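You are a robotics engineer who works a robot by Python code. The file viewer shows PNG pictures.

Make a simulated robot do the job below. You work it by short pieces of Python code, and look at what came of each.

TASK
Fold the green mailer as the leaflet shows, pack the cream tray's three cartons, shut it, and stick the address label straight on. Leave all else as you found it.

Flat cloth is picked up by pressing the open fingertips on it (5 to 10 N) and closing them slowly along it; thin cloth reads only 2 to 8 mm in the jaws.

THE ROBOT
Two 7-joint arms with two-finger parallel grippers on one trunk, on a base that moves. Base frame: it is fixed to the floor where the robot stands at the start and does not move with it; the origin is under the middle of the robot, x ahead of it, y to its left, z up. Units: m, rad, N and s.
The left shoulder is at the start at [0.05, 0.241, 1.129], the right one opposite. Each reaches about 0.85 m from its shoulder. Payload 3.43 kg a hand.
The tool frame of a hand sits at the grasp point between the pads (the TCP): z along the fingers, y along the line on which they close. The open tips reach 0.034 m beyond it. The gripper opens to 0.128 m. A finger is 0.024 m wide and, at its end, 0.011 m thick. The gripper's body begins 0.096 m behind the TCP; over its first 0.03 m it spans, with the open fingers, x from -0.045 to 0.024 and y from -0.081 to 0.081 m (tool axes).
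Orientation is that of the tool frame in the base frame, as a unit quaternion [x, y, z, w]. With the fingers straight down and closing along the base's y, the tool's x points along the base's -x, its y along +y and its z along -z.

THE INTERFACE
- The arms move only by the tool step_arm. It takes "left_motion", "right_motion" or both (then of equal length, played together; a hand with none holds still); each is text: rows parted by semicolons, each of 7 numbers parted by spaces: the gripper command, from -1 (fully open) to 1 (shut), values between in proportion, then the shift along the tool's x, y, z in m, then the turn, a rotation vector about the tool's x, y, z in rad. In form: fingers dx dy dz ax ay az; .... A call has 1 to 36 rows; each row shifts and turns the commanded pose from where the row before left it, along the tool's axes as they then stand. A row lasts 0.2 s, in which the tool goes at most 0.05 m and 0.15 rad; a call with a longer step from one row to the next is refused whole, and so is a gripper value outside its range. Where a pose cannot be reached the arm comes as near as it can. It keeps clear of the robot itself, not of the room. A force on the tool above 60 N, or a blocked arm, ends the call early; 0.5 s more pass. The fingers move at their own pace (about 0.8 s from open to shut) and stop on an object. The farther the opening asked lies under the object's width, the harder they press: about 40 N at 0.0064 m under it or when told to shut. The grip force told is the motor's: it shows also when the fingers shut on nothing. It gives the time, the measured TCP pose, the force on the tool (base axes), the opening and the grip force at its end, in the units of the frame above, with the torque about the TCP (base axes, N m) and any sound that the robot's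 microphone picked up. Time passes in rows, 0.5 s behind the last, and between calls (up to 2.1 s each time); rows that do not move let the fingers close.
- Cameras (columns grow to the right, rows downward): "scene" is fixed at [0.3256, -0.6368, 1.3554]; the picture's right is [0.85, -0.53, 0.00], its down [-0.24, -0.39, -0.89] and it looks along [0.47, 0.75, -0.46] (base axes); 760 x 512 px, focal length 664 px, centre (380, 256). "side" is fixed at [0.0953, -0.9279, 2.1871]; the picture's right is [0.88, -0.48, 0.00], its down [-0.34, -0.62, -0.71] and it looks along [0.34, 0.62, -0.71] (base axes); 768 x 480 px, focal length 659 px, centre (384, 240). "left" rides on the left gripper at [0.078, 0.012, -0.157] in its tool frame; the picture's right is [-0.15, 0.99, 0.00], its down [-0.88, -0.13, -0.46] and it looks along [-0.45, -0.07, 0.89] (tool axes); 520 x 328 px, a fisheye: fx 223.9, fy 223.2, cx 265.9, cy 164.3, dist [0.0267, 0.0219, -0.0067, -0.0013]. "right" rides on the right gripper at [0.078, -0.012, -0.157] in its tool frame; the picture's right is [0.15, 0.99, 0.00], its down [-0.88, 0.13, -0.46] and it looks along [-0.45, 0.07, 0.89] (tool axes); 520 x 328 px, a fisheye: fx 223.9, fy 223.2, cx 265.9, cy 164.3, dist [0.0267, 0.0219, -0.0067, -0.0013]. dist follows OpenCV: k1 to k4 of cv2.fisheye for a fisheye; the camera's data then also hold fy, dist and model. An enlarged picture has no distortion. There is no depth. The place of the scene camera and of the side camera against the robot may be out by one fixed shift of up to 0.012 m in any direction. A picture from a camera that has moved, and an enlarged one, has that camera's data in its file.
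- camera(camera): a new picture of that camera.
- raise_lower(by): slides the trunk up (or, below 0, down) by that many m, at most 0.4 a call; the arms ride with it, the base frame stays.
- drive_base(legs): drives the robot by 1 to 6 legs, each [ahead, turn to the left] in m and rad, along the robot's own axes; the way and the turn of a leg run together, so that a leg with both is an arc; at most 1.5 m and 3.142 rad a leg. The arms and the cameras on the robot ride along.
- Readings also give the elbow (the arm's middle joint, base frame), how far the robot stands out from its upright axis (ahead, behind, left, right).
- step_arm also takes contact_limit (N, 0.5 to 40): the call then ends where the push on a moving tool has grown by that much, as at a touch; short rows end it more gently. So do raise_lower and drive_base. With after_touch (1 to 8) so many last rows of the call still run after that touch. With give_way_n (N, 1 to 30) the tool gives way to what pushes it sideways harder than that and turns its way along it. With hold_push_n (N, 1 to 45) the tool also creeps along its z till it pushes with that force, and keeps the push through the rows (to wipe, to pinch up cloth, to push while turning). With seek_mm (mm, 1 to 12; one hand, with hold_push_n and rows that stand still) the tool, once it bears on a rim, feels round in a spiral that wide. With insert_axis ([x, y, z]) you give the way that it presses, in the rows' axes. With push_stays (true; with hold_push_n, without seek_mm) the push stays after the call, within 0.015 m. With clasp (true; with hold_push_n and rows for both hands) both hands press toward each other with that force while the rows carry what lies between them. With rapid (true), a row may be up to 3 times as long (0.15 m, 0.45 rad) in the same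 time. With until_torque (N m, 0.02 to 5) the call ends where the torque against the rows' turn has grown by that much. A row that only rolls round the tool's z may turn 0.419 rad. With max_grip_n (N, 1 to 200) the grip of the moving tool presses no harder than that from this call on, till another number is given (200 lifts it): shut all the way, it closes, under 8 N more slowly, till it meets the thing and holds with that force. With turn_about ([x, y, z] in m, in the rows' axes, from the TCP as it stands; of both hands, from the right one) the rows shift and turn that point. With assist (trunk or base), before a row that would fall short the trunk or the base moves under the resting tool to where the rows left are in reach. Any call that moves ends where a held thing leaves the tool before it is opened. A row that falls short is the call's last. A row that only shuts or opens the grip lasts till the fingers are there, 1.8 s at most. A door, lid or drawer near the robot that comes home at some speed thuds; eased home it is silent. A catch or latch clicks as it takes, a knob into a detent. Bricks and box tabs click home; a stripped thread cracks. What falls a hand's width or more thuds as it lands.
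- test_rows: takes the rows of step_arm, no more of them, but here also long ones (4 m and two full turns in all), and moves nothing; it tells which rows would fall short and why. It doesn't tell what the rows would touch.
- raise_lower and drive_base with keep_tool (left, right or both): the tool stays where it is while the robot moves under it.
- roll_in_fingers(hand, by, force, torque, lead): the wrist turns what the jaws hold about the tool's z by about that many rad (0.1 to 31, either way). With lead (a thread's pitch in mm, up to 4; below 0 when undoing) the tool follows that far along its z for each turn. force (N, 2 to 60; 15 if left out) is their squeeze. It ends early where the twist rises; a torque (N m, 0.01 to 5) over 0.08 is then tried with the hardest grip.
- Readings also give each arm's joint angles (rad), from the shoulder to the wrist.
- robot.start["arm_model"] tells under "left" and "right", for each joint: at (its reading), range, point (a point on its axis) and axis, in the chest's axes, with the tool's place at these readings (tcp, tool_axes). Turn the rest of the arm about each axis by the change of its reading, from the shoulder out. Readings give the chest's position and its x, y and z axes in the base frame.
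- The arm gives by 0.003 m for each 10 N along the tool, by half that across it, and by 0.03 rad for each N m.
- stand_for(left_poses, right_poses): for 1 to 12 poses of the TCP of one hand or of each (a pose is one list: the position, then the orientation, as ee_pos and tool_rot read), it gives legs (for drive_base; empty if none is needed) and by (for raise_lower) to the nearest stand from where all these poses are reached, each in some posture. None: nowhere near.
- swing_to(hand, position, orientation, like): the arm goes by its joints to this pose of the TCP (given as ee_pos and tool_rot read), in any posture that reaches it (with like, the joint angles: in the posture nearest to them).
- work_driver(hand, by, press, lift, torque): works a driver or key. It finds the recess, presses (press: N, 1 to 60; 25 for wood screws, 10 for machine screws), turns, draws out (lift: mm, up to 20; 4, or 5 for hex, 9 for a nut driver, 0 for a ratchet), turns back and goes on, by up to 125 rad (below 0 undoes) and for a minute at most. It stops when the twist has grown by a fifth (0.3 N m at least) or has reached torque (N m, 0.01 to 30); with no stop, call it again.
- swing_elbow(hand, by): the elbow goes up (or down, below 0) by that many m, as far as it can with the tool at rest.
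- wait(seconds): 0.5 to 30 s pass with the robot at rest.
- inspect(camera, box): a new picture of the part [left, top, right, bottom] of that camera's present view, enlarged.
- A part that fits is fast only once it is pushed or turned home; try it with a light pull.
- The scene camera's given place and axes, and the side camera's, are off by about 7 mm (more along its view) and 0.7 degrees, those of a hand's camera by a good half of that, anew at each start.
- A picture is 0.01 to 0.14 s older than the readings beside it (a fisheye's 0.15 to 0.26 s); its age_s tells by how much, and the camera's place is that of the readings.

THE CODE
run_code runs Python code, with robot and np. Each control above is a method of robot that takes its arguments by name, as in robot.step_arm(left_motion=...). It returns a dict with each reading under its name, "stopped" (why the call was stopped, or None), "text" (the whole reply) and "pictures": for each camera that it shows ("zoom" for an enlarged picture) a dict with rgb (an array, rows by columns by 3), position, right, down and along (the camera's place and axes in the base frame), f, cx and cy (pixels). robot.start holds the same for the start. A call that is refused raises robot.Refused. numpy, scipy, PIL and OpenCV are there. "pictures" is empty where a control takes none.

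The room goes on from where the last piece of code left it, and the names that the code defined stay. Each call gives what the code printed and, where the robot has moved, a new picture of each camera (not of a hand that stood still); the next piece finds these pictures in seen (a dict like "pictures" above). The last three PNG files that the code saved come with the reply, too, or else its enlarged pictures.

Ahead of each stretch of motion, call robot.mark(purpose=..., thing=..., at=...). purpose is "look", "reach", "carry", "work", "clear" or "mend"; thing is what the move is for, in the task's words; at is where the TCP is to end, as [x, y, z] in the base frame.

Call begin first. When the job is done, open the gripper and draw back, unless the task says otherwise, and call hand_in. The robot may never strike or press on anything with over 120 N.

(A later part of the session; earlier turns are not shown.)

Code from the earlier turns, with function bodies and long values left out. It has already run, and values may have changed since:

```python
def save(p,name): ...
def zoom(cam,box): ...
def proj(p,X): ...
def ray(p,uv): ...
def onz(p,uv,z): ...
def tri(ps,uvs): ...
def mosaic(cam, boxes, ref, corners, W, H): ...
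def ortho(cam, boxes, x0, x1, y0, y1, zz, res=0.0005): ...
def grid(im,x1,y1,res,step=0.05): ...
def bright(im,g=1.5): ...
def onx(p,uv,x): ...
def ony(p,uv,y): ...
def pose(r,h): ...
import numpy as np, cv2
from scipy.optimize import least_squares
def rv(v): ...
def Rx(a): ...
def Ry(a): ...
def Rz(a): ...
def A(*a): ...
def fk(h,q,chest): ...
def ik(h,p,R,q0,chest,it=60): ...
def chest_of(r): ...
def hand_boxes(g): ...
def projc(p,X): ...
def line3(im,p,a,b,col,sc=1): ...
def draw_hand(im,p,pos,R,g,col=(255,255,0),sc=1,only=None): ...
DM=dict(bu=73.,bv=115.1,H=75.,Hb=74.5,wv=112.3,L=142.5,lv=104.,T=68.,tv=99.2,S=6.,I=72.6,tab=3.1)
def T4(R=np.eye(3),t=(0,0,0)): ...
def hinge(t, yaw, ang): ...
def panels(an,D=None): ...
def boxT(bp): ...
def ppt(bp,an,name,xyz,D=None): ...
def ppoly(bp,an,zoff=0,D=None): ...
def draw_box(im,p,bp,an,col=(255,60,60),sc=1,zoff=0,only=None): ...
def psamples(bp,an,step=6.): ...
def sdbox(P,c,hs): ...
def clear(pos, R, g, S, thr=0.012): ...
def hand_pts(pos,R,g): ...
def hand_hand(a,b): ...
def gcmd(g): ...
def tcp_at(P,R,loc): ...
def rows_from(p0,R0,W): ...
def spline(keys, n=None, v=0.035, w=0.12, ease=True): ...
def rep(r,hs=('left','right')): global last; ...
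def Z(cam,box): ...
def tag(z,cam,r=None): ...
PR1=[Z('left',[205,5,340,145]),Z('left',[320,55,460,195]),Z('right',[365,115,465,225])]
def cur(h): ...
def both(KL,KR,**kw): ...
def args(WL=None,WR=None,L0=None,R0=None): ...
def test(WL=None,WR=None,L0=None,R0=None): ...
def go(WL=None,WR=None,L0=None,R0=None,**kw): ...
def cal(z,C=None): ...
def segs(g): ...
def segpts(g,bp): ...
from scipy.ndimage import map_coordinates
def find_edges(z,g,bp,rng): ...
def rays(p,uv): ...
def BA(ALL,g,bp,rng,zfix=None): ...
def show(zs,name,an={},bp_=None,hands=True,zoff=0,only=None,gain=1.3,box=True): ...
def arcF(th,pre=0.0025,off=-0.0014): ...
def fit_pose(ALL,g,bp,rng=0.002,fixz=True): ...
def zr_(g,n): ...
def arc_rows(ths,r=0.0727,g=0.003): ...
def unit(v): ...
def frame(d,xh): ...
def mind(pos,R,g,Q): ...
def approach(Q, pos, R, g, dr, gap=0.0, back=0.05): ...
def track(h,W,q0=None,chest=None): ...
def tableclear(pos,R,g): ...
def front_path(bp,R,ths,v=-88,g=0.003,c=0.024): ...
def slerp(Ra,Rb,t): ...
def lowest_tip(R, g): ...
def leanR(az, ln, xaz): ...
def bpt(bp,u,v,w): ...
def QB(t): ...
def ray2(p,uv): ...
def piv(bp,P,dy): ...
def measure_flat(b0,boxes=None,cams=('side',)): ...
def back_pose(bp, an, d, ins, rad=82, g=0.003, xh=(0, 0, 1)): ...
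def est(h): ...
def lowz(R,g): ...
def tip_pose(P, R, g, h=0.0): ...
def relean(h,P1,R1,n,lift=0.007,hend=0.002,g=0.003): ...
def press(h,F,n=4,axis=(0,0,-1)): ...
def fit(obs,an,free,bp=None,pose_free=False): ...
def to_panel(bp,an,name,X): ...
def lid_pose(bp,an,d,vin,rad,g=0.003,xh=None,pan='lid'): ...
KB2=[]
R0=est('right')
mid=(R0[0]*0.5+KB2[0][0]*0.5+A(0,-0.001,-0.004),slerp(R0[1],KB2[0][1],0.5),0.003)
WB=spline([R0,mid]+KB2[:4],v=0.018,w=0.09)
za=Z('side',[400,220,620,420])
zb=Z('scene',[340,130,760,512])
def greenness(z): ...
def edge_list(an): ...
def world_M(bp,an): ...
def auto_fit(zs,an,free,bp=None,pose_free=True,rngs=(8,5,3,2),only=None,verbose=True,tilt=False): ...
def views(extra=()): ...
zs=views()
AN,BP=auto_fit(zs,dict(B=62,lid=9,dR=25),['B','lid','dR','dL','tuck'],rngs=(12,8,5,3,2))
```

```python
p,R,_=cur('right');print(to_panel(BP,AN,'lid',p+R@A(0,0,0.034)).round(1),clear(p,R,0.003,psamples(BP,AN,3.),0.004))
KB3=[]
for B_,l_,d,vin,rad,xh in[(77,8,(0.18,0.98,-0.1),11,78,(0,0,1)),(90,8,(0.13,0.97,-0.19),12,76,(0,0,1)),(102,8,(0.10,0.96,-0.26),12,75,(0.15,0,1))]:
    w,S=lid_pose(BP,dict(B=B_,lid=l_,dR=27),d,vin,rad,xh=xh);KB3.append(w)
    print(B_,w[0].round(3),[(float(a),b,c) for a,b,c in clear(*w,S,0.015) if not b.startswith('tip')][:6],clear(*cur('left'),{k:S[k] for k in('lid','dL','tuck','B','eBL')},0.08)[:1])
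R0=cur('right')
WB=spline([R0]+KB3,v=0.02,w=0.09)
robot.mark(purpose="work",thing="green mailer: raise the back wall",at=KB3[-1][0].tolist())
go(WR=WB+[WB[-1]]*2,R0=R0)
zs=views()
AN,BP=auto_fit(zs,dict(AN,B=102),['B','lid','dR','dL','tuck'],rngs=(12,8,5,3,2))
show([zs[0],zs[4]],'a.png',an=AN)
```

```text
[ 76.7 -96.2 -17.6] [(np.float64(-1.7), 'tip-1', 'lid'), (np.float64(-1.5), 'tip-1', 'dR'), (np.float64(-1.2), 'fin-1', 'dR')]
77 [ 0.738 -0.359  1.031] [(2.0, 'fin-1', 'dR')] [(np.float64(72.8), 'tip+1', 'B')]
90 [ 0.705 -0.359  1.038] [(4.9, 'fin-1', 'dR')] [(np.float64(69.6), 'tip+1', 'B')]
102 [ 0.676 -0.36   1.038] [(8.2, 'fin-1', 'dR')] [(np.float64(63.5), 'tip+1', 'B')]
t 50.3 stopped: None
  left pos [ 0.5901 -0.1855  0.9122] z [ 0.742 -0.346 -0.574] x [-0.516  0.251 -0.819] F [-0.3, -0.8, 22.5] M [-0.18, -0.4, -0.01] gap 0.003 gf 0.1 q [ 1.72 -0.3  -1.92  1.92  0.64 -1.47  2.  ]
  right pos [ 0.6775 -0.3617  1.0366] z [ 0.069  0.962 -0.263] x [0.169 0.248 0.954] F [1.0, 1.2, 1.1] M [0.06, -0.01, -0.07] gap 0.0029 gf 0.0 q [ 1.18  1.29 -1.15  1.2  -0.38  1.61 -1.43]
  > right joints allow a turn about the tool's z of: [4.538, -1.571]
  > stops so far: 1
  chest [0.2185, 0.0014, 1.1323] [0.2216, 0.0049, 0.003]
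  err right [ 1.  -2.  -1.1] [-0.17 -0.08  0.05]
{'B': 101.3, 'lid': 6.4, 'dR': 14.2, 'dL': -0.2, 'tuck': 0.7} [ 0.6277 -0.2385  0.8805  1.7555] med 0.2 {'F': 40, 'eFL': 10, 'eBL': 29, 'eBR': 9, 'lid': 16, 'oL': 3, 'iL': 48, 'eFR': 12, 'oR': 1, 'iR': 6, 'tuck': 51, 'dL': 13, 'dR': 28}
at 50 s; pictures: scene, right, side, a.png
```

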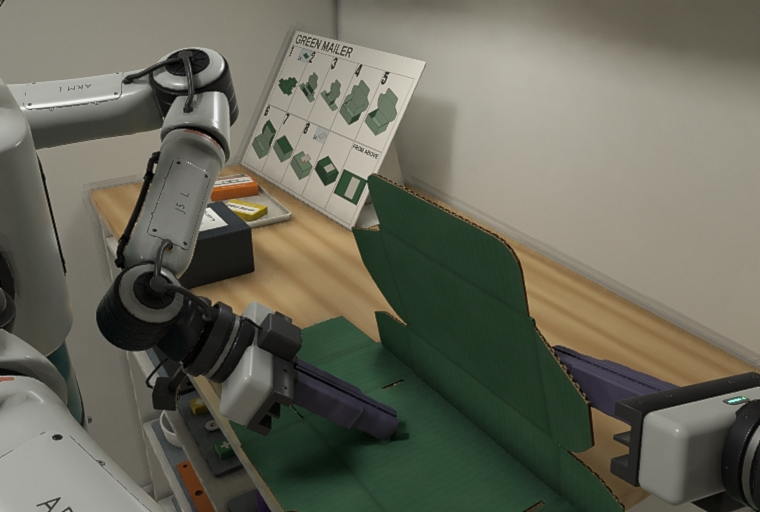

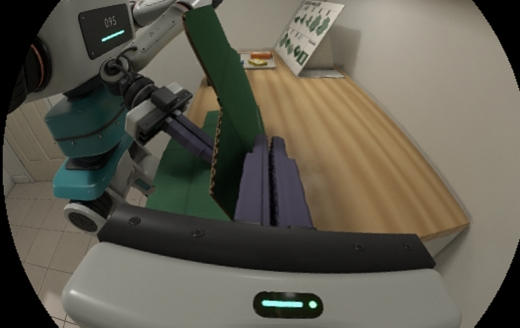

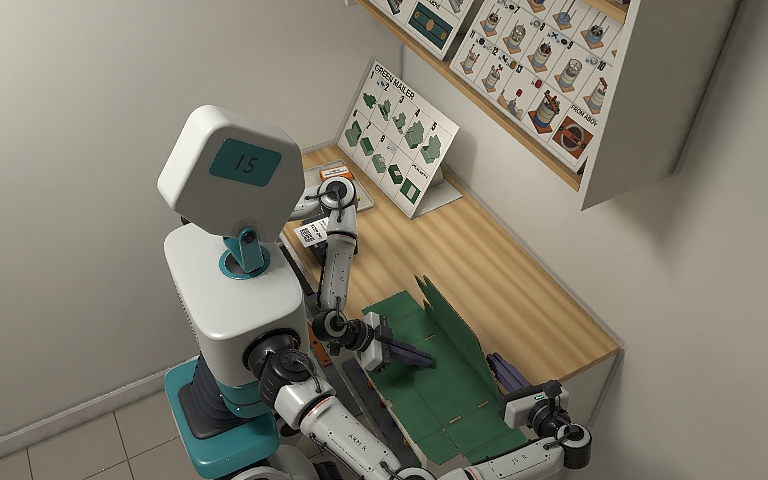

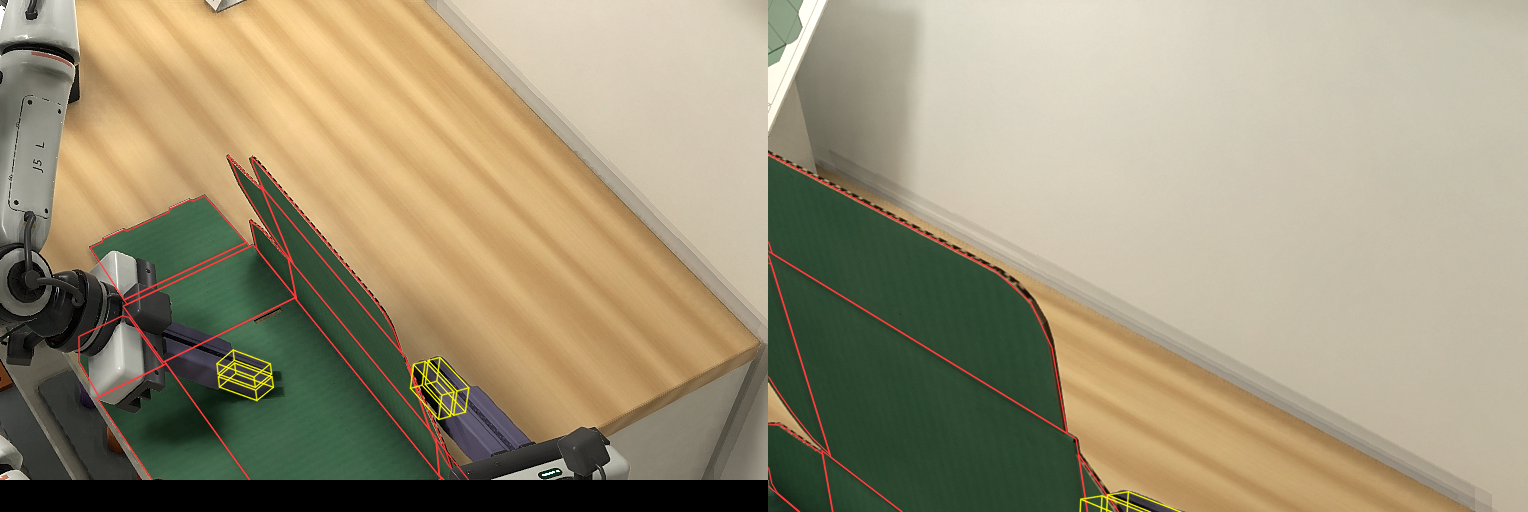

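```python
def ear_pose(bp,an,name,d,xh=(0,0,1),s=47,h=30,g=0.003):
    R=Rz(bp[3])@frame(d,xh);S=psamples(bp,an,3.);M=panels(an)[name][0];n=Rz(bp[3])@M[:3,2]
    sg={'eFL':1,'eFR':-1,'eBL':-1,'eBR':1}[name]
    tip=ppt(bp,an,name,(s,sg*h,-12))
    return (approach(S[name],tcp_at(tip,R,(0,0,0.034)),R,g,n,back=0.03),R,g),S
A1=dict(AN,B=86,lid=0)
dE=(0.02,0.78,-0.62)
w0,S=ear_pose(BP,A1,'eBR',dE)
preE=(w0[0]+Rz(BP[3])@A(0.010,0,0),w0[1],0.003)
c=cur('right')
KR=[c,(c[0]+A(0.05,-0.006,-0.006),slerp(c[1],preE[1],0.25),0.003),(preE[0]+A(0.006,0.008,0.045),slerp(c[1],preE[1],0.8),0.003),preE]
WR=spline(KR,v=0.028)
print(len(WR),[[float(x[0]) for x in clear(*w,S,0.03)[:1]] for w in WR]);print([round(tableclear(*w)*1000) for w in WR])
WE=[ear_pose(BP,dict(A1,eBR=a),'eBR',dE)[0] for a in(0,25,50,75,104)]
t_=test(WR=WR+WE)
robot.mark(purpose="reach",thing="green mailer: right rear ear",at=preE[0].tolist())
go(WR=WR)
zs=views()
AN,BP=auto_fit(zs,A1,['B','lid','dR','dL','tuck'],rngs=(14,8,5,3,2))
show([zs[0],zs[5]],'a.png',an=AN)
```

```text
8 [[-9.7], [-6.8], [4.8], [14.0], [19.4], [15.4], [12.5], [10.0]]
[134, 130, 123, 105, 81, 60, 40, 32]
TEST: every row is in reach
t 52.3 stopped: None
  left pos [ 0.5899 -0.1853  0.9123] z [ 0.743 -0.344 -0.575] x [-0.518  0.25  -0.818] F [0.2, -0.9, 22.7] M [-0.18, -0.43, -0.01] gap 0.003 gf 0.1 q [ 1.72 -0.3  -1.92  1.92  0.64 -1.48  2.  ]
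  right pos [ 0.7338 -0.4196  0.9309] z [-0.004  0.787 -0.617] x [-0.004  0.617  0.787] F [-0.5, 0.6, 0.9] M [0.02, -0.04, 0.0] gap 0.003 gf 0.0 q [ 1.35  0.94 -1.31  0.6  -0.85  1.82 -1.85]
  > right joints allow a turn about the tool's z of: [4.887, -1.222]
  > stops so far: 1
  chest [0.2194, -0.0005, 1.1299] [0.2216, 0.0049, 0.003]
  err right [ 1.1 -0.3  0.5] [ 0.37 -0.07  0.04]
{'B': 85.6, 'lid': 23.4, 'dR': -20.0, 'dL': -0.2, 'tuck': -59.4} [ 0.6277 -0.2388  0.8805  1.8168] med 0.18 {'F': 19, 'eFL': 6, 'dR': 5, 'oL': 3, 'iL': 48, 'eBR': 2, 'oR': 1, 'iR': 4}
at 52 s; pictures: scene, right, side, a.png
```

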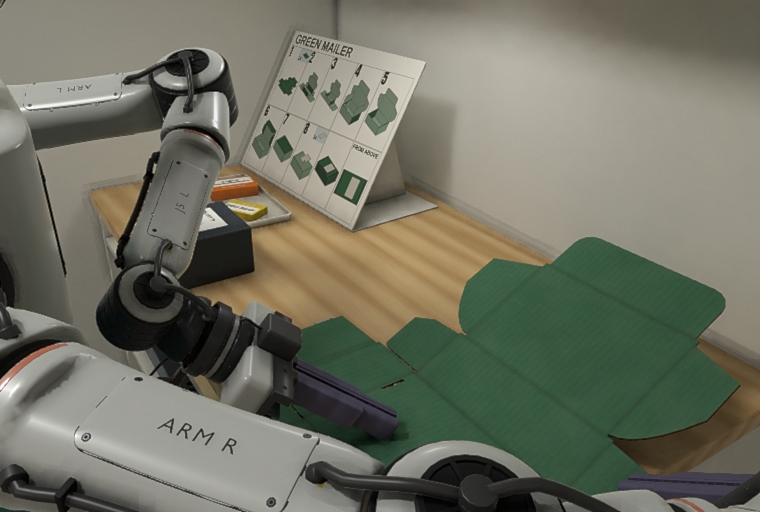

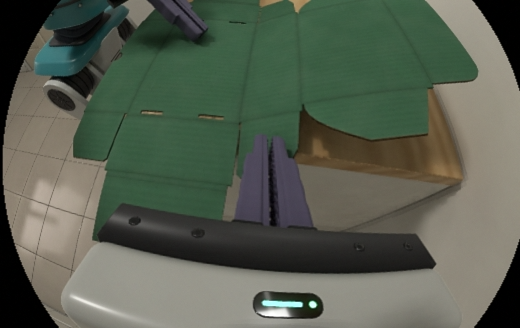

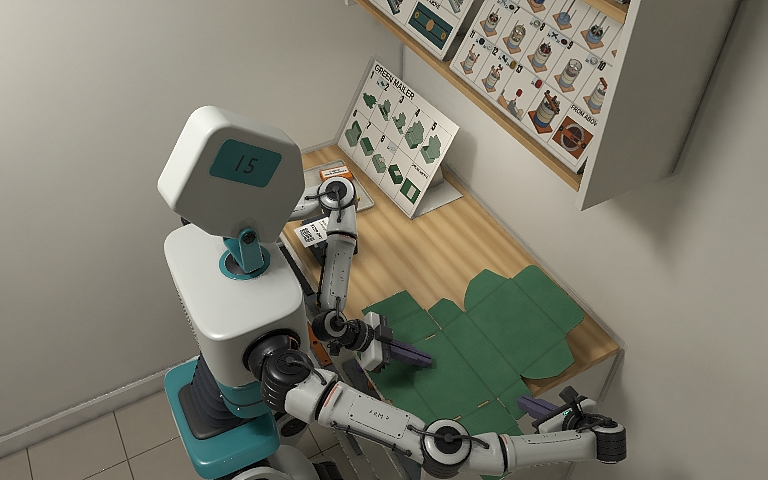

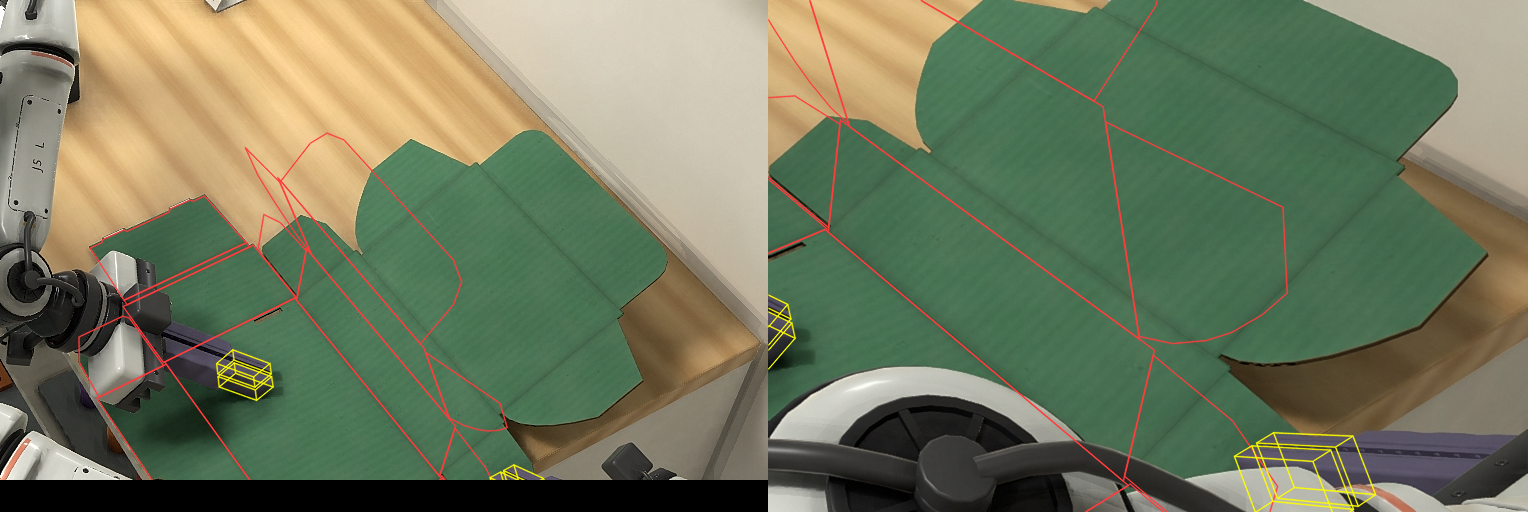

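```python
zs=views([Z('right',[240,0,480,200])])
AN,BP=auto_fit(zs,dict(B=24,lid=-1,dR=8),['B','lid','dR','dL','tuck','eBR','eBL'],rngs=(16,10,5,3,2))
show([zs[0],zs[6]],'a.png',an=AN)
```

```text
{'B': 26.3, 'lid': -1.1, 'dR': 14.2, 'dL': -0.4, 'tuck': -0.1, 'eBR': -3.0, 'eBL': -0.1} [ 0.628  -0.2389  0.8805  1.8481] med 0.18 {'F': 19, 'eFL': 6, 'eBL': 65, 'eBR': 17, 'lid': 13, 'tuck': 68, 'dL': 57, 'dR': 48, 'oL': 6, 'iL': 48, 'oR': 1, 'iR': 4}
at 52 s; pictures: a.png
```

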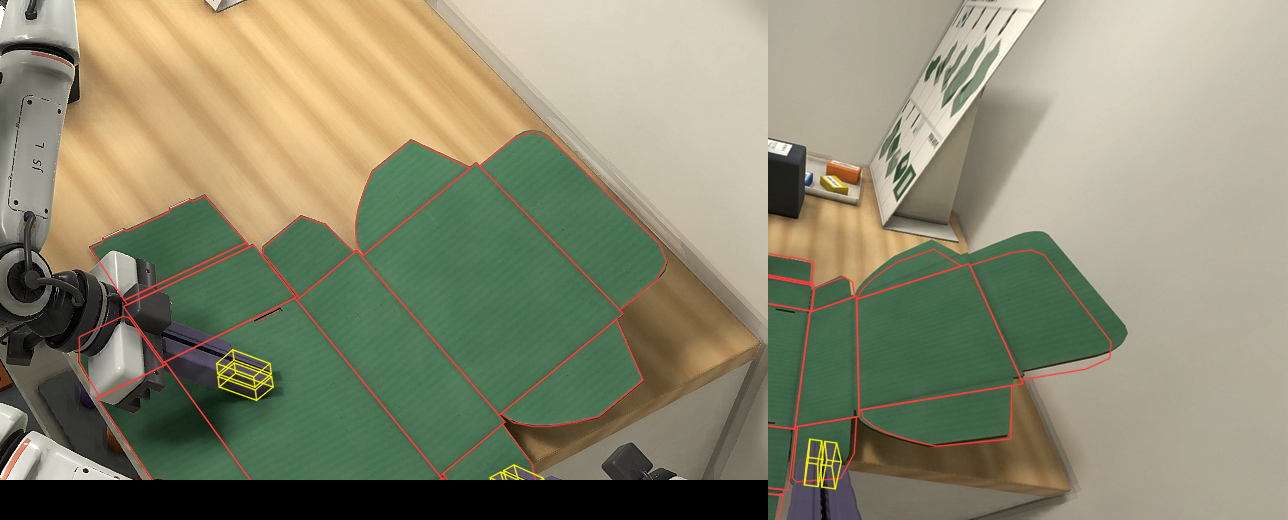

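```python
r=rep(robot.wait(seconds=1.5))
zs=views();zr2=Z('right',[240,0,480,200])
AN,BP=auto_fit(zs,AN,['B','lid','dR','dL','tuck','eBR','eBL'],rngs=(12,5,3,2))
show([zs[0],zr2],'a.png',an=AN)
print(clear(*cur('right'),psamples(BP,AN,3.),0.01))
show([Z('scene',[560,420,720,512]),Z('right',[220,100,330,210])],'b.png',box=False,hands=False,gain=1.7)
```

```text
t 53.8 stopped: None
  left pos [ 0.5899 -0.1853  0.9123] z [ 0.743 -0.344 -0.575] x [-0.518  0.25  -0.818] F [-0.4, 0.3, 21.9] M [-0.2, -0.4, -0.02] gap 0.003 gf 0.0 q [ 1.72 -0.3  -1.92  1.92  0.64 -1.48  2.  ]
  right pos [ 0.7339 -0.4196  0.931 ] z [-0.006  0.785 -0.619] x [-0.003  0.619  0.785] F [-0.5, -0.7, 0.8] M [0.01, -0.01, 0.01] gap 0.0031 gf 0.1 q [ 1.36  0.94 -1.31  0.6  -0.85  1.82 -1.84]
  > stops so far: 1
  chest [0.2195, -0.0005, 1.1299] [0.2216, 0.0049, 0.003]
{'B': 26.3, 'lid': -0.9, 'dR': 14.2, 'dL': -0.4, 'tuck': -0.3, 'eBR': -2.4, 'eBL': 0.0} [ 0.628  -0.239   0.8805  1.8586] med 0.16 {'F': 19, 'eFL': 6, 'eBL': 60, 'eBR': 17, 'lid': 13, 'tuck': 68, 'dL': 57, 'dR': 40, 'oL': 6, 'iL': 48, 'oR': 1, 'iR': 4}
[(np.float64(0.8), 'tip+1', 'eBR'), (np.float64(7.0), 'tip-1', 'eBR')]
at 54 s; pictures: scene, side, a.png, b.png
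```

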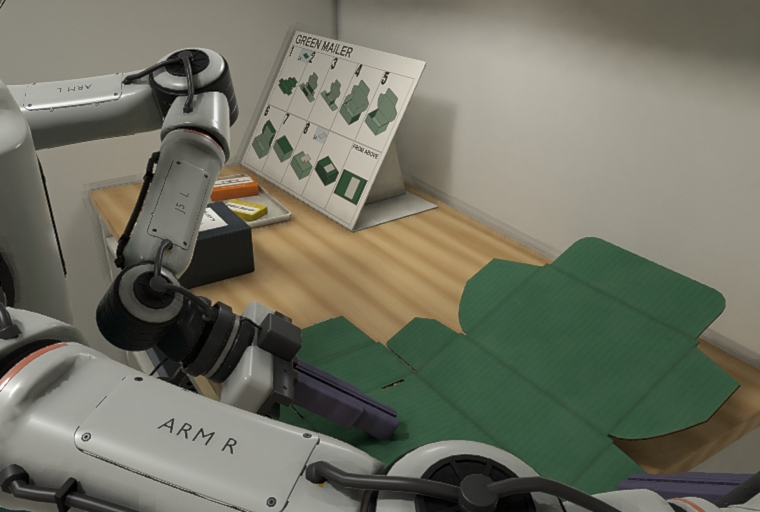

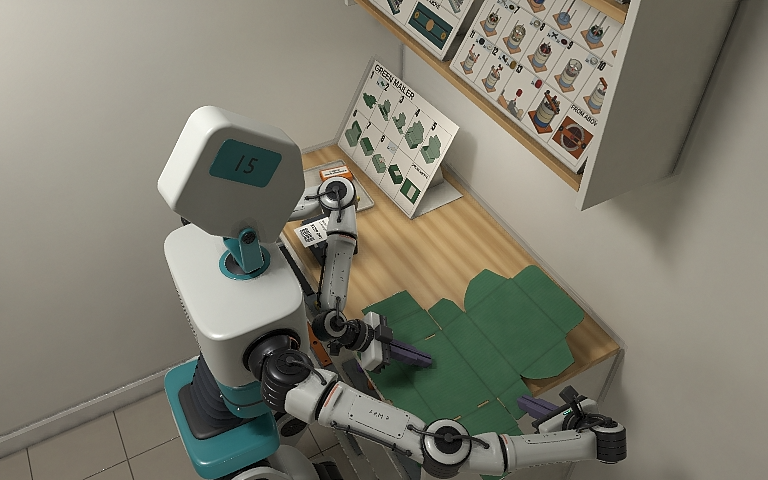

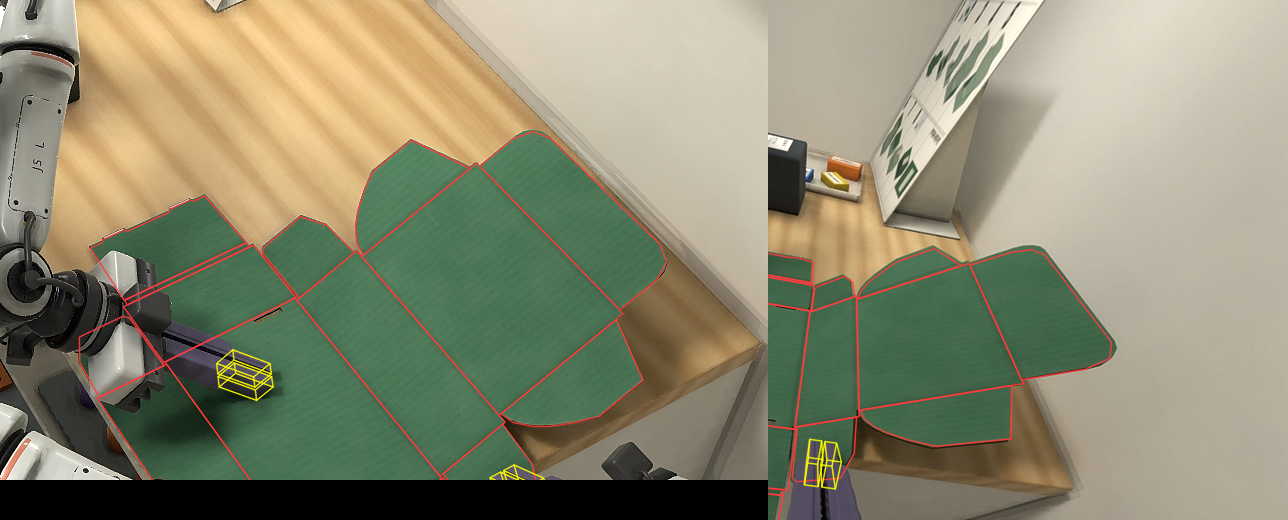

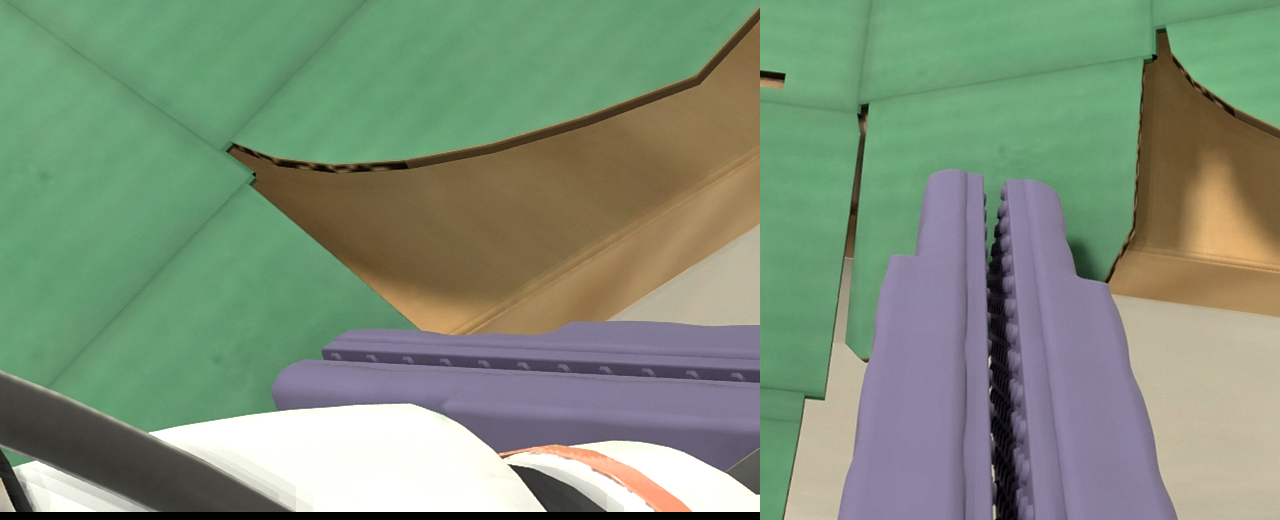

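```python
cl,cr=cal(PR1[0]),cal(PR1[2])
LAB=[]
for a,b in zip([(113,113),(333,72),(357,411),(175,438)],[(202,84),(324,102),(227,271),(116,257)]):
    X,res=tri([cl,cr],[a,b]);LAB.append(X);print('label',X.round(4),round(res[0],4))
for a,b in zip([(400,175),(409,463),(140,503)],[(321,155),(235,305),(68,287)]):
    X,res=tri([cl,cr],[a,b]);print('printer',X.round(4),round(res[0],4))
PRN=(A(0.565,0.268,0.925),A(0.078,0.062,0.046))
def armclear(h,q,box=PRN):
    t,Rt,P,Ax=fk(h,q,chest_of(last));Q=np.vstack([np.linspace(P[3],P[5],15),np.linspace(P[1],P[3],10)])
    return sdbox(Q,*box).min()-0.055
QBs={}
for t in(145,155,165):
    S=psamples(BP,dict(B=t,lid=3),8.);QBs[t]=np.vstack([S[k] for k in('B','eBL','lid','dL','tuck')])
for az,ln,xo in[(100,66,180),(100,70,180),(110,68,180),(100,62,150),(100,62,-150)]:
    R=leanR(az,ln,az+xo);w=tip_pose(bpt(BP,-45,78,1.5),R,0.003)
    for sgn in(1,):
        W=spline([cur('left'),w]);T=track('left',W)[-1]
        print(az,ln,xo,len(W),[round(mind(*w,QBs[t])*1000) for t in QBs],'tab',clear(*w,{'o':psamples(BP,{},6.)['iL']},0.05)[:1],T[0].round(2),round(T[1],4),'arm',round(armclear('left',T[0]),3),round(sdbox(hand_pts(*w),*PRN).min(),3),robot.test_rows(**args(WL=W))['text'][:150])
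```

```text
label [0.4961 0.227  0.9548] 0.0
label [0.4958 0.3026 0.9549] 0.0002
label [0.6097 0.3029 0.9559] 0.0
label [0.6102 0.2268 0.9553] 0.0004
printer [0.5281 0.3251 0.9492] 0.0006
printer [0.6352 0.3238 0.9537] 0.0005
printer [0.6368 0.206  0.9541] 0.0005
100 66 180 27 [7, -10, -10] tab [(np.float64(22.7), 'body', 'o')] [ 0.57  0.39 -1.    2.11  0.93 -0.87  2.98] 0.0001 arm -0.056 0.065 every row is in reach
100 70 180 28 [14, -6, -9] tab [(np.float64(13.5), 'body', 'o')] [ 0.6   0.45 -1.08  2.1   0.96 -0.7   2.97] 0.0001 arm -0.057 0.06 every row is in reach
110 68 180 28 [18, -5, -9] tab [(np.float64(18.1), 'body', 'o')] [ 0.25  0.21 -0.83  2.2   0.59 -1.01  2.97] 0.0001 arm 0.009 0.068 every row is in reach
100 62 150 22 [-4, -9, -7] tab [(np.float64(25.3), 'body', 'o')] [ 0.94  0.48 -1.32  2.12  0.91 -0.72  2.79] 0.0 arm -0.051 0.076 every row is in reach
100 62 -150 32 [3, -10, -7] tab [(np.float64(6.1), 'body', 'o')] [ 0.11 -0.23 -0.47  2.11  0.65 -1.56  2.98] 0.0001 arm 0.05 0.07 left hand would fall short: row 30 (row 30: the arm would meet the robot's body; short by 0.001 m and 0.07 rad; another posture of the arm reaches the
at 54 s; pictures: scene, side
```

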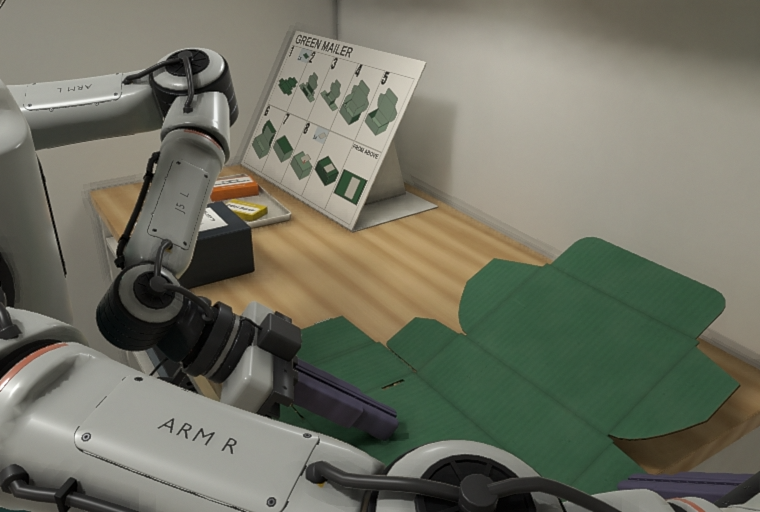

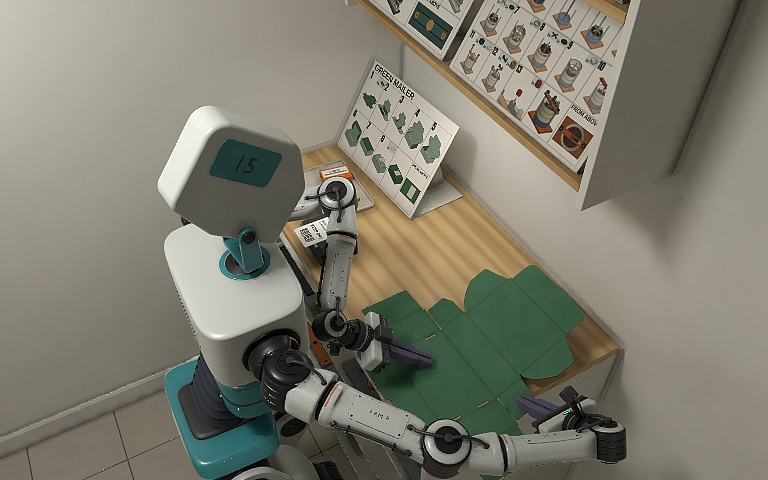

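```python
def LK(B_,l_=7,rad=None,vin=None):
    Bs=[24,32,47,62,77,92,107,122,137,152]
    D=np.array([(0.42,0.90,-0.06),(0.41,0.91,-0.02),(0.35,0.93,0.03),(0.26,0.96,-0.02),(0.17,0.98,-0.1),(0.11,0.97,-0.2),(0.09,0.95,-0.28),(0.09,0.93,-0.35),(0.1,0.92,-0.38),(0.1,0.92,-0.38)])
    d=[np.interp(B_,Bs,D[:,i]) for i in range(3)]
    xh=(np.interp(B_,[92,122],[0,0.3]),0,1)
    return lid_pose(BP,dict(AN,B=B_,lid=l_,dR=16),d,vin or np.interp(B_,[24,62],[7,13]),rad or np.interp(B_,[24,62,92],[88,80,74]),xh=xh)
wU,_=LK(26.3,-1);n_=Rz(BP[3])@panels(AN)['lid'][0][:3,2]
wU=(wU[0]-n_*0.014,wU[1],0.003)
c=cur('right');S=psamples(BP,AN,4.)
KR=[c,(c[0]+A(0.02,-0.03,0.016),slerp(c[1],wU[1],0.3),0.003),(wU[0]+A(-0.022,-0.072,0.006),slerp(c[1],wU[1],0.9),0.003),(wU[0]+A(-0.006,-0.03,0.0),wU[1],0.003),wU]
WR=spline(KR,v=0.025)
for w,t in zip(WR,track('right',WR)): print(w[0].round(3),[(float(a),b,c) for a,b,c in clear(*w,S,0.02)[:2]],round(tableclear(*w)*1000),round(t[1],4),t[0].round(2))
```

```text
[ 0.737 -0.427  0.935] [(4.3, 'tip+1', 'eBR'), (10.2, 'tip-1', 'eBR')] 41 0.0 [ 1.37  0.92 -1.3   0.52 -0.84  1.86 -1.87]
[ 0.745 -0.444  0.944] [(15.5, 'tip+1', 'eBR'), (17.5, 'tip-1', 'eBR')] 58 0.0026 [ 1.44  0.76 -1.69  0.11 -0.48  1.99 -2.03]
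[ 0.757 -0.45   0.947] [] 63 0.0107 [ 1.43  0.8  -1.88  0.16 -0.2   1.94 -2.  ]
[ 0.774 -0.448  0.944] [] 59 0.0176 [ 1.39  0.8  -1.9   0.15 -0.05  1.89 -1.97]
[ 0.795 -0.443  0.938] [(17.9, 'tip+1', 'dR'), (18.3, 'tip-1', 'dR')] 52 0.0248 [ 1.33  0.78 -1.81  0.14 -0.    1.85 -1.95]
[ 0.814 -0.437  0.931] [(12.2, 'tip-1', 'dR'), (17.6, 'tip+1', 'dR')] 43 0.0315 [ 1.27  0.83 -1.68  0.27 -0.    1.71 -1.92]
[ 0.828 -0.428  0.927] [(15.0, 'body', 'iR'), (17.2, 'tip-1', 'dR')] 36 0.0312 [ 1.21  0.77 -1.54  0.18 -0.    1.72 -1.91]
[ 0.837 -0.409  0.923] [(11.9, 'body', 'iR'), (15.3, 'body2', 'iR')] 29 0.0263 [ 1.19  0.72 -1.49  0.16 -0.01  1.7  -1.91]
[ 0.843 -0.385  0.921] [(8.7, 'body2', 'iR'), (15.1, 'body', 'iR')] 28 0.0182 [ 1.17  0.69 -1.45  0.17 -0.01  1.66 -1.91]
[ 0.848 -0.366  0.921] [(9.4, 'body', 'eBR'), (9.6, 'body2', 'iR')] 28 0.0125 [ 1.17  0.68 -1.44  0.22 -0.02  1.62 -1.9 ]
[ 0.849 -0.357  0.921] [(1.2, 'body', 'eBR'), (10.7, 'body2', 'iR')] 28 0.0092 [ 1.17  0.63 -1.43  0.15 -0.03  1.65 -1.91]
at 54 s; pictures: none, as the robot has not moved
```

```python
S=psamples(BP,AN,5.);Qo=np.vstack([S[k] for k in('eBR','iR','oR','B')]);Qd=np.vstack([S['dR'],S['lid']])
n_=Rz(BP[3])@panels(AN)['lid'][0][:3,2];res=[]
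for dx in(0.4,0.5,0.6,0.7):
  for dz in(-0.35,-0.25,-0.15,-0.05):
    d=(dx,np.sqrt(1-dx*dx-dz*dz),dz)
    for xr in(0,0.3):
      R=Rz(BP[3])@frame(d,(xr,0,1))
      for rad in(60,75,90):
        for vin in(-10,5):
          p=approach(Qd,tcp_at(ppt(BP,AN,'lid',(rad,-(DM['lv']-vin),-12)),R,(0,0,0.034)),R,0.003,n_,back=0.05)
          if p is None: continue
          p1=p-n_*0.007;p2=p1-R[:,2]*0.06
          cl_=min(mind(x,R,0.003,Qo) for x in(p1,p2));tb=min(tableclear(x,R,0.003) for x in(p1,p2))
          q,e=ik('right',p,R,[1.1,1.0,-1.15,0.8,-0.25,1.3,-1.7],chest_of(last))
          q2,e2=ik('right',p2,R,q,chest_of(last))
          if e<5e-4 and e2<5e-4 and min(q[3],q2[3])>0.55: res.append((round(min(cl_,tb)*1000),dx,dz,xr,rad,vin,round(cl_*1000),round(tb*1000),round(float(q[3]),2),round(float(q2[3]),2)))
res.sort(reverse=True)
for r_ in res[:20]: print(r_)
```

```text
(15, 0.5, -0.25, 0, 75, -10, 15, 17, 0.76, 0.66)
(14, 0.5, -0.35, 0, 90, -10, 15, 14, 0.73, 0.67)
(13, 0.5, -0.15, 0.3, 60, -10, 17, 13, 0.77, 0.61)
(13, 0.5, -0.25, 0.3, 75, -10, 21, 13, 0.75, 0.64)
(11, 0.5, -0.25, 0, 60, -10, 11, 13, 0.86, 0.76)
(10, 0.5, -0.35, 0.3, 90, -10, 21, 10, 0.72, 0.66)
(10, 0.5, -0.35, 0, 75, -10, 18, 10, 0.84, 0.78)
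(9, 0.6, -0.25, 0.3, 75, -10, 10, 9, 1.01, 0.99)
(8, 0.6, -0.15, 0.3, 60, -10, 8, 10, 1.02, 0.97)
(8, 0.6, -0.25, 0.3, 90, -10, 8, 13, 0.93, 0.92)
(8, 0.5, -0.25, 0.3, 60, -10, 22, 8, 0.85, 0.75)
(7, 0.6, -0.15, 0.3, 75, -10, 7, 15, 0.95, 0.9)
(7, 0.6, -0.25, 0, 60, -10, 7, 9, 1.09, 1.07)
(7, 0.5, -0.35, 0, 60, -10, 18, 7, 0.94, 0.88)
(5, 0.6, -0.15, 0.3, 90, -10, 5, 20, 0.87, 0.82)
(5, 0.6, -0.25, 0.3, 60, -10, 12, 5, 1.08, 1.06)
(5, 0.6, -0.25, 0, 75, -10, 5, 13, 1.02, 1.0)
(5, 0.6, -0.35, 0, 75, -10, 8, 5, 1.08, 1.09)
(5, 0.5, -0.25, 0.3, 75, 5, 5, 6, 0.8, 0.71)
(5, 0.5, -0.35, 0.3, 75, -10, 22, 5, 0.83, 0.77)
at 54 s; pictures: none, as the robot has not moved
```

```python
R=Rz(BP[3])@frame((0.5,0.83,-0.25),(0.15,0,1))
p=approach(Qd,tcp_at(ppt(BP,AN,'lid',(75,-(DM['lv']+7),-12)),R,(0,0,0.034)),R,0.003,n_,back=0.05)
wU=(p-n_*0.006,R,0.003);c=cur('right')
KR=[c,(c[0]+A(0.012,-0.014,0.022),slerp(c[1],R,0.35),0.003),(wU[0]+A(-0.035,-0.058,0.016),slerp(c[1],R,0.92),0.003),(wU[0]+A(-0.012,-0.025,0.004),R,0.003),wU]
WR=spline(KR,v=0.025);S=psamples(BP,AN,4.)
for w,t in zip(WR,track('right',WR)): print(w[0].round(3),[(float(a),b,c) for a,b,c in clear(*w,S,0.02)[:2]],round(tableclear(*w)*1000),round(t[1],4),t[0].round(2))
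K2=[lid_pose(BP,dict(AN,B=42,lid=2,dR=22),(0.46,0.885,-0.06),0,76,xh=(0.1,0,1)),lid_pose(BP,dict(AN,B=60,lid=4,dR=22),(0.32,0.95,-0.03),9,76,xh=(0,0,1))]
for w,S_ in K2: print([(float(a),b,c) for a,b,c in clear(*w,S_,0.015)])
WB=spline([wU]+[k[0] for k in K2],v=0.02,w=0.09)
print([round(float(t[0][3]),2) for t in track('right',WR+WB)]);t_=test(WR=WR+WB)
```

```text
[ 0.735 -0.423  0.937] [(6.1, 'tip+1', 'eBR'), (12.3, 'tip-1', 'eBR')] 39 0.0 [ 1.35  0.96 -1.3   0.61 -0.83  1.82 -1.81]
[ 0.74  -0.431  0.949] [(16.3, 'tip+1', 'eBR')] 52 0.0 [ 1.34  0.99 -1.26  0.6  -0.76  1.8  -1.76]
[ 0.747 -0.434  0.953] [] 57 0.0 [ 1.29  1.02 -1.23  0.62 -0.69  1.74 -1.71]
[ 0.761 -0.433  0.949] [(18.4, 'tip-1', 'eBR')] 54 0.0 [ 1.24  1.02 -1.2   0.61 -0.62  1.67 -1.67]
[ 0.779 -0.431  0.942] [(12.8, 'tip+1', 'dR'), (14.3, 'tip-1', 'dR')] 47 0.0 [ 1.19  0.99 -1.17  0.58 -0.56  1.61 -1.65]
[ 0.797 -0.429  0.934] [(6.5, 'tip-1', 'dR'), (13.3, 'tip+1', 'dR')] 40 0.0 [ 1.14  0.97 -1.14  0.57 -0.49  1.53 -1.63]
[ 0.812 -0.421  0.927] [(12.3, 'tip-1', 'dR')] 31 0.0 [ 1.1   0.95 -1.12  0.57 -0.45  1.46 -1.62]
[ 0.825 -0.399  0.92 ] [(9.1, 'fin-1', 'dR'), (12.5, 'tip-1', 'dR')] 19 0.0 [ 1.07  0.95 -1.11  0.66 -0.43  1.36 -1.6 ]
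[ 0.835 -0.378  0.916] [(6.9, 'fin-1', 'dR'), (15.1, 'tip-1', 'dR')] 15 0.0 [ 1.06  0.93 -1.11  0.71 -0.43  1.29 -1.59]
[ 0.839 -0.37   0.915] [(5.3, 'fin-1', 'dR'), (15.5, 'tip-1', 'dR')] 14 0.0001 [ 1.06  0.92 -1.12  0.73 -0.43  1.27 -1.58]
[(-4.0, 'fin-1', 'dR'), (-0.1, 'tip-1', 'dR'), (0.0, 'tip-1', 'lid'), (10.9, 'fin+1', 'dR'), (11.1, 'tip+1', 'dR'), (11.2, 'tip+1', 'lid')]
[(-2.3, 'fin-1', 'dR'), (0.1, 'tip-1', 'dR'), (0.1, 'tip-1', 'lid'), (12.7, 'tip+1', 'dR'), (12.8, 'tip+1', 'lid'), (15.0, 'fin+1', 'dR')]
[0.61, 0.6, 0.62, 0.61, 0.58, 0.57, 0.57, 0.66, 0.71, 0.73, 0.74, 0.77, 0.8, 0.84, 0.83, 0.82, 0.82]
TEST: every row is in reach
at 54 s; pictures: scene, side
```

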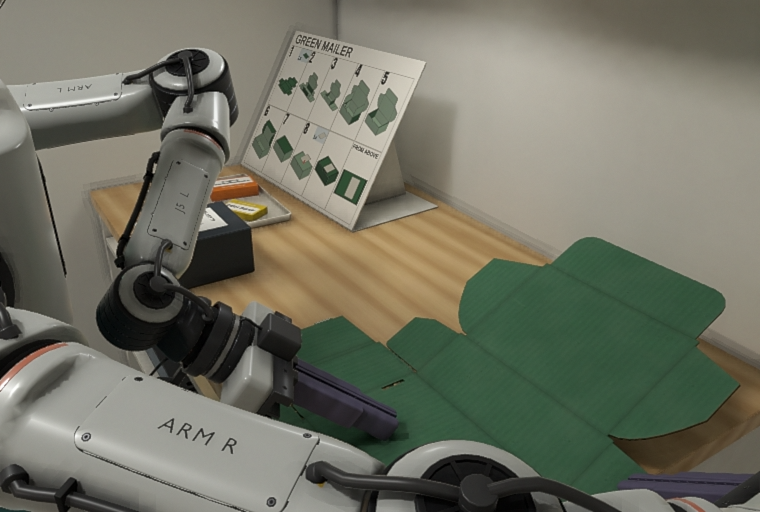

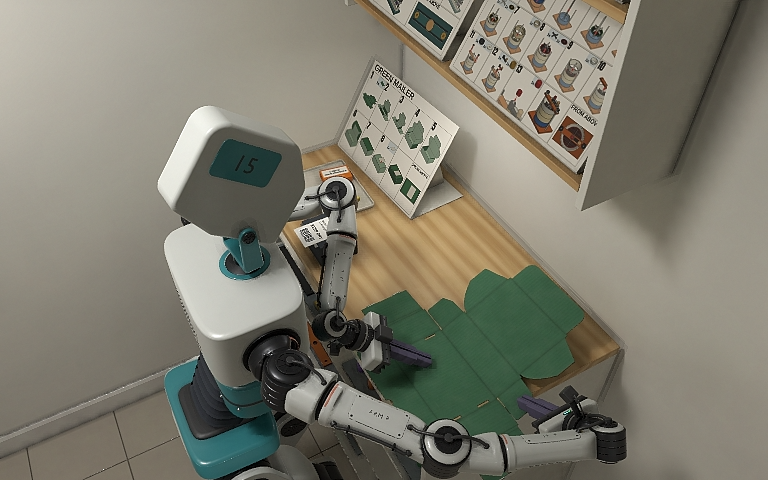

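```python
robot.mark(purpose="mend",thing="green mailer: back under the lid",at=wU[0].tolist())
go(WR=WR)
zs=views()
AN,BP=auto_fit(zs,AN,['B','lid','dR','eBR'],rngs=(12,5,3,2))
if abs(AN['B']-26.3)<6:
    robot.mark(purpose="work",thing="green mailer: raise the back wall",at=WB[-1][0].tolist())
    go(WR=WB+[WB[-1]]*3)
    zs=views()
    AN,BP=auto_fit(zs,dict(AN,B=60,lid=4,dR=22),['B','lid','dR','eBR'],rngs=(12,8,5,3,2))
show([zs[0],zs[4]],'a.png',an=AN)
```

```text
t 56.2 stopped: None
  left pos [ 0.5899 -0.1853  0.9122] z [ 0.743 -0.344 -0.575] x [-0.518  0.25  -0.818] F [0.6, 1.3, 22.1] M [-0.2, -0.43, 0.01] gap 0.003 gf 0.1 q [ 1.72 -0.3  -1.92  1.91  0.63 -1.47  2.01]
  right pos [ 0.8378 -0.3675  0.9145] z [ 0.476  0.842 -0.254] x [0.234 0.157 0.959] F [-0.2, 0.2, 0.6] M [0.03, -0.01, -0.01] gap 0.0033 gf 0.1 q [ 1.05  0.92 -1.12  0.73 -0.43  1.26 -1.59]
  > right joints allow a turn about the tool's z of: [4.887, -1.396]
  > stops so far: 1
  chest [0.2187, 0.0014, 1.1344] [0.2216, 0.0049, 0.003]
  err right [-1.   2.  -0.4] [-0.26  0.02 -0.21]
{'B': 27.9, 'lid': -1.0, 'dR': 14.2, 'eBR': -1.2} [ 0.628  -0.239   0.8805  1.872 ] med 0.18 {'F': 31, 'eFL': 10, 'eBL': 60, 'eBR': 23, 'lid': 11, 'tuck': 66, 'dL': 51, 'dR': 41, 'oL': 6, 'iL': 48, 'oR': 1, 'iR': 4}
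t 58.2 stopped: None
  left pos [ 0.59   -0.1854  0.9123] z [ 0.743 -0.344 -0.575] x [-0.518  0.25  -0.818] F [0.7, 0.4, 21.3] M [-0.21, -0.42, -0.03] gap 0.003 gf 0.1 q [ 1.72 -0.3  -1.92  1.91  0.63 -1.47  2.01]
  right pos [ 0.7821 -0.3613  1.0039] z [ 0.287  0.957 -0.03 ] x [0.006 0.029 1.   ] F [0.4, -0.7, 0.2] M [0.01, 0.03, 0.02] gap 0.0028 gf 0.0 q [ 1.04  0.98 -0.99  0.79 -0.32  1.54 -1.68]
  > right joints allow a turn about the tool's z of: [4.887, -1.396]
  > stops so far: 1
  chest [0.2188, 0.0013, 1.1343] [0.2216, 0.0049, 0.003]
  err right [-0.1 -2.   0.2] [-0.04 -0.13  0.08]
{'B': 62.4, 'lid': 1.6, 'dR': 17.8, 'eBR': -0.9} [ 0.628  -0.2385  0.8805  1.8658] med 0.28 {'F': 40, 'eFL': 10, 'eBL': 57, 'eBR': 24, 'lid': 9, 'tuck': 62, 'dL': 40, 'dR': 44, 'oL': 6, 'iL': 48, 'eFR': 3, 'oR': 2, 'iR': 4}
at 58 s; pictures: scene, right, side, a.png
```

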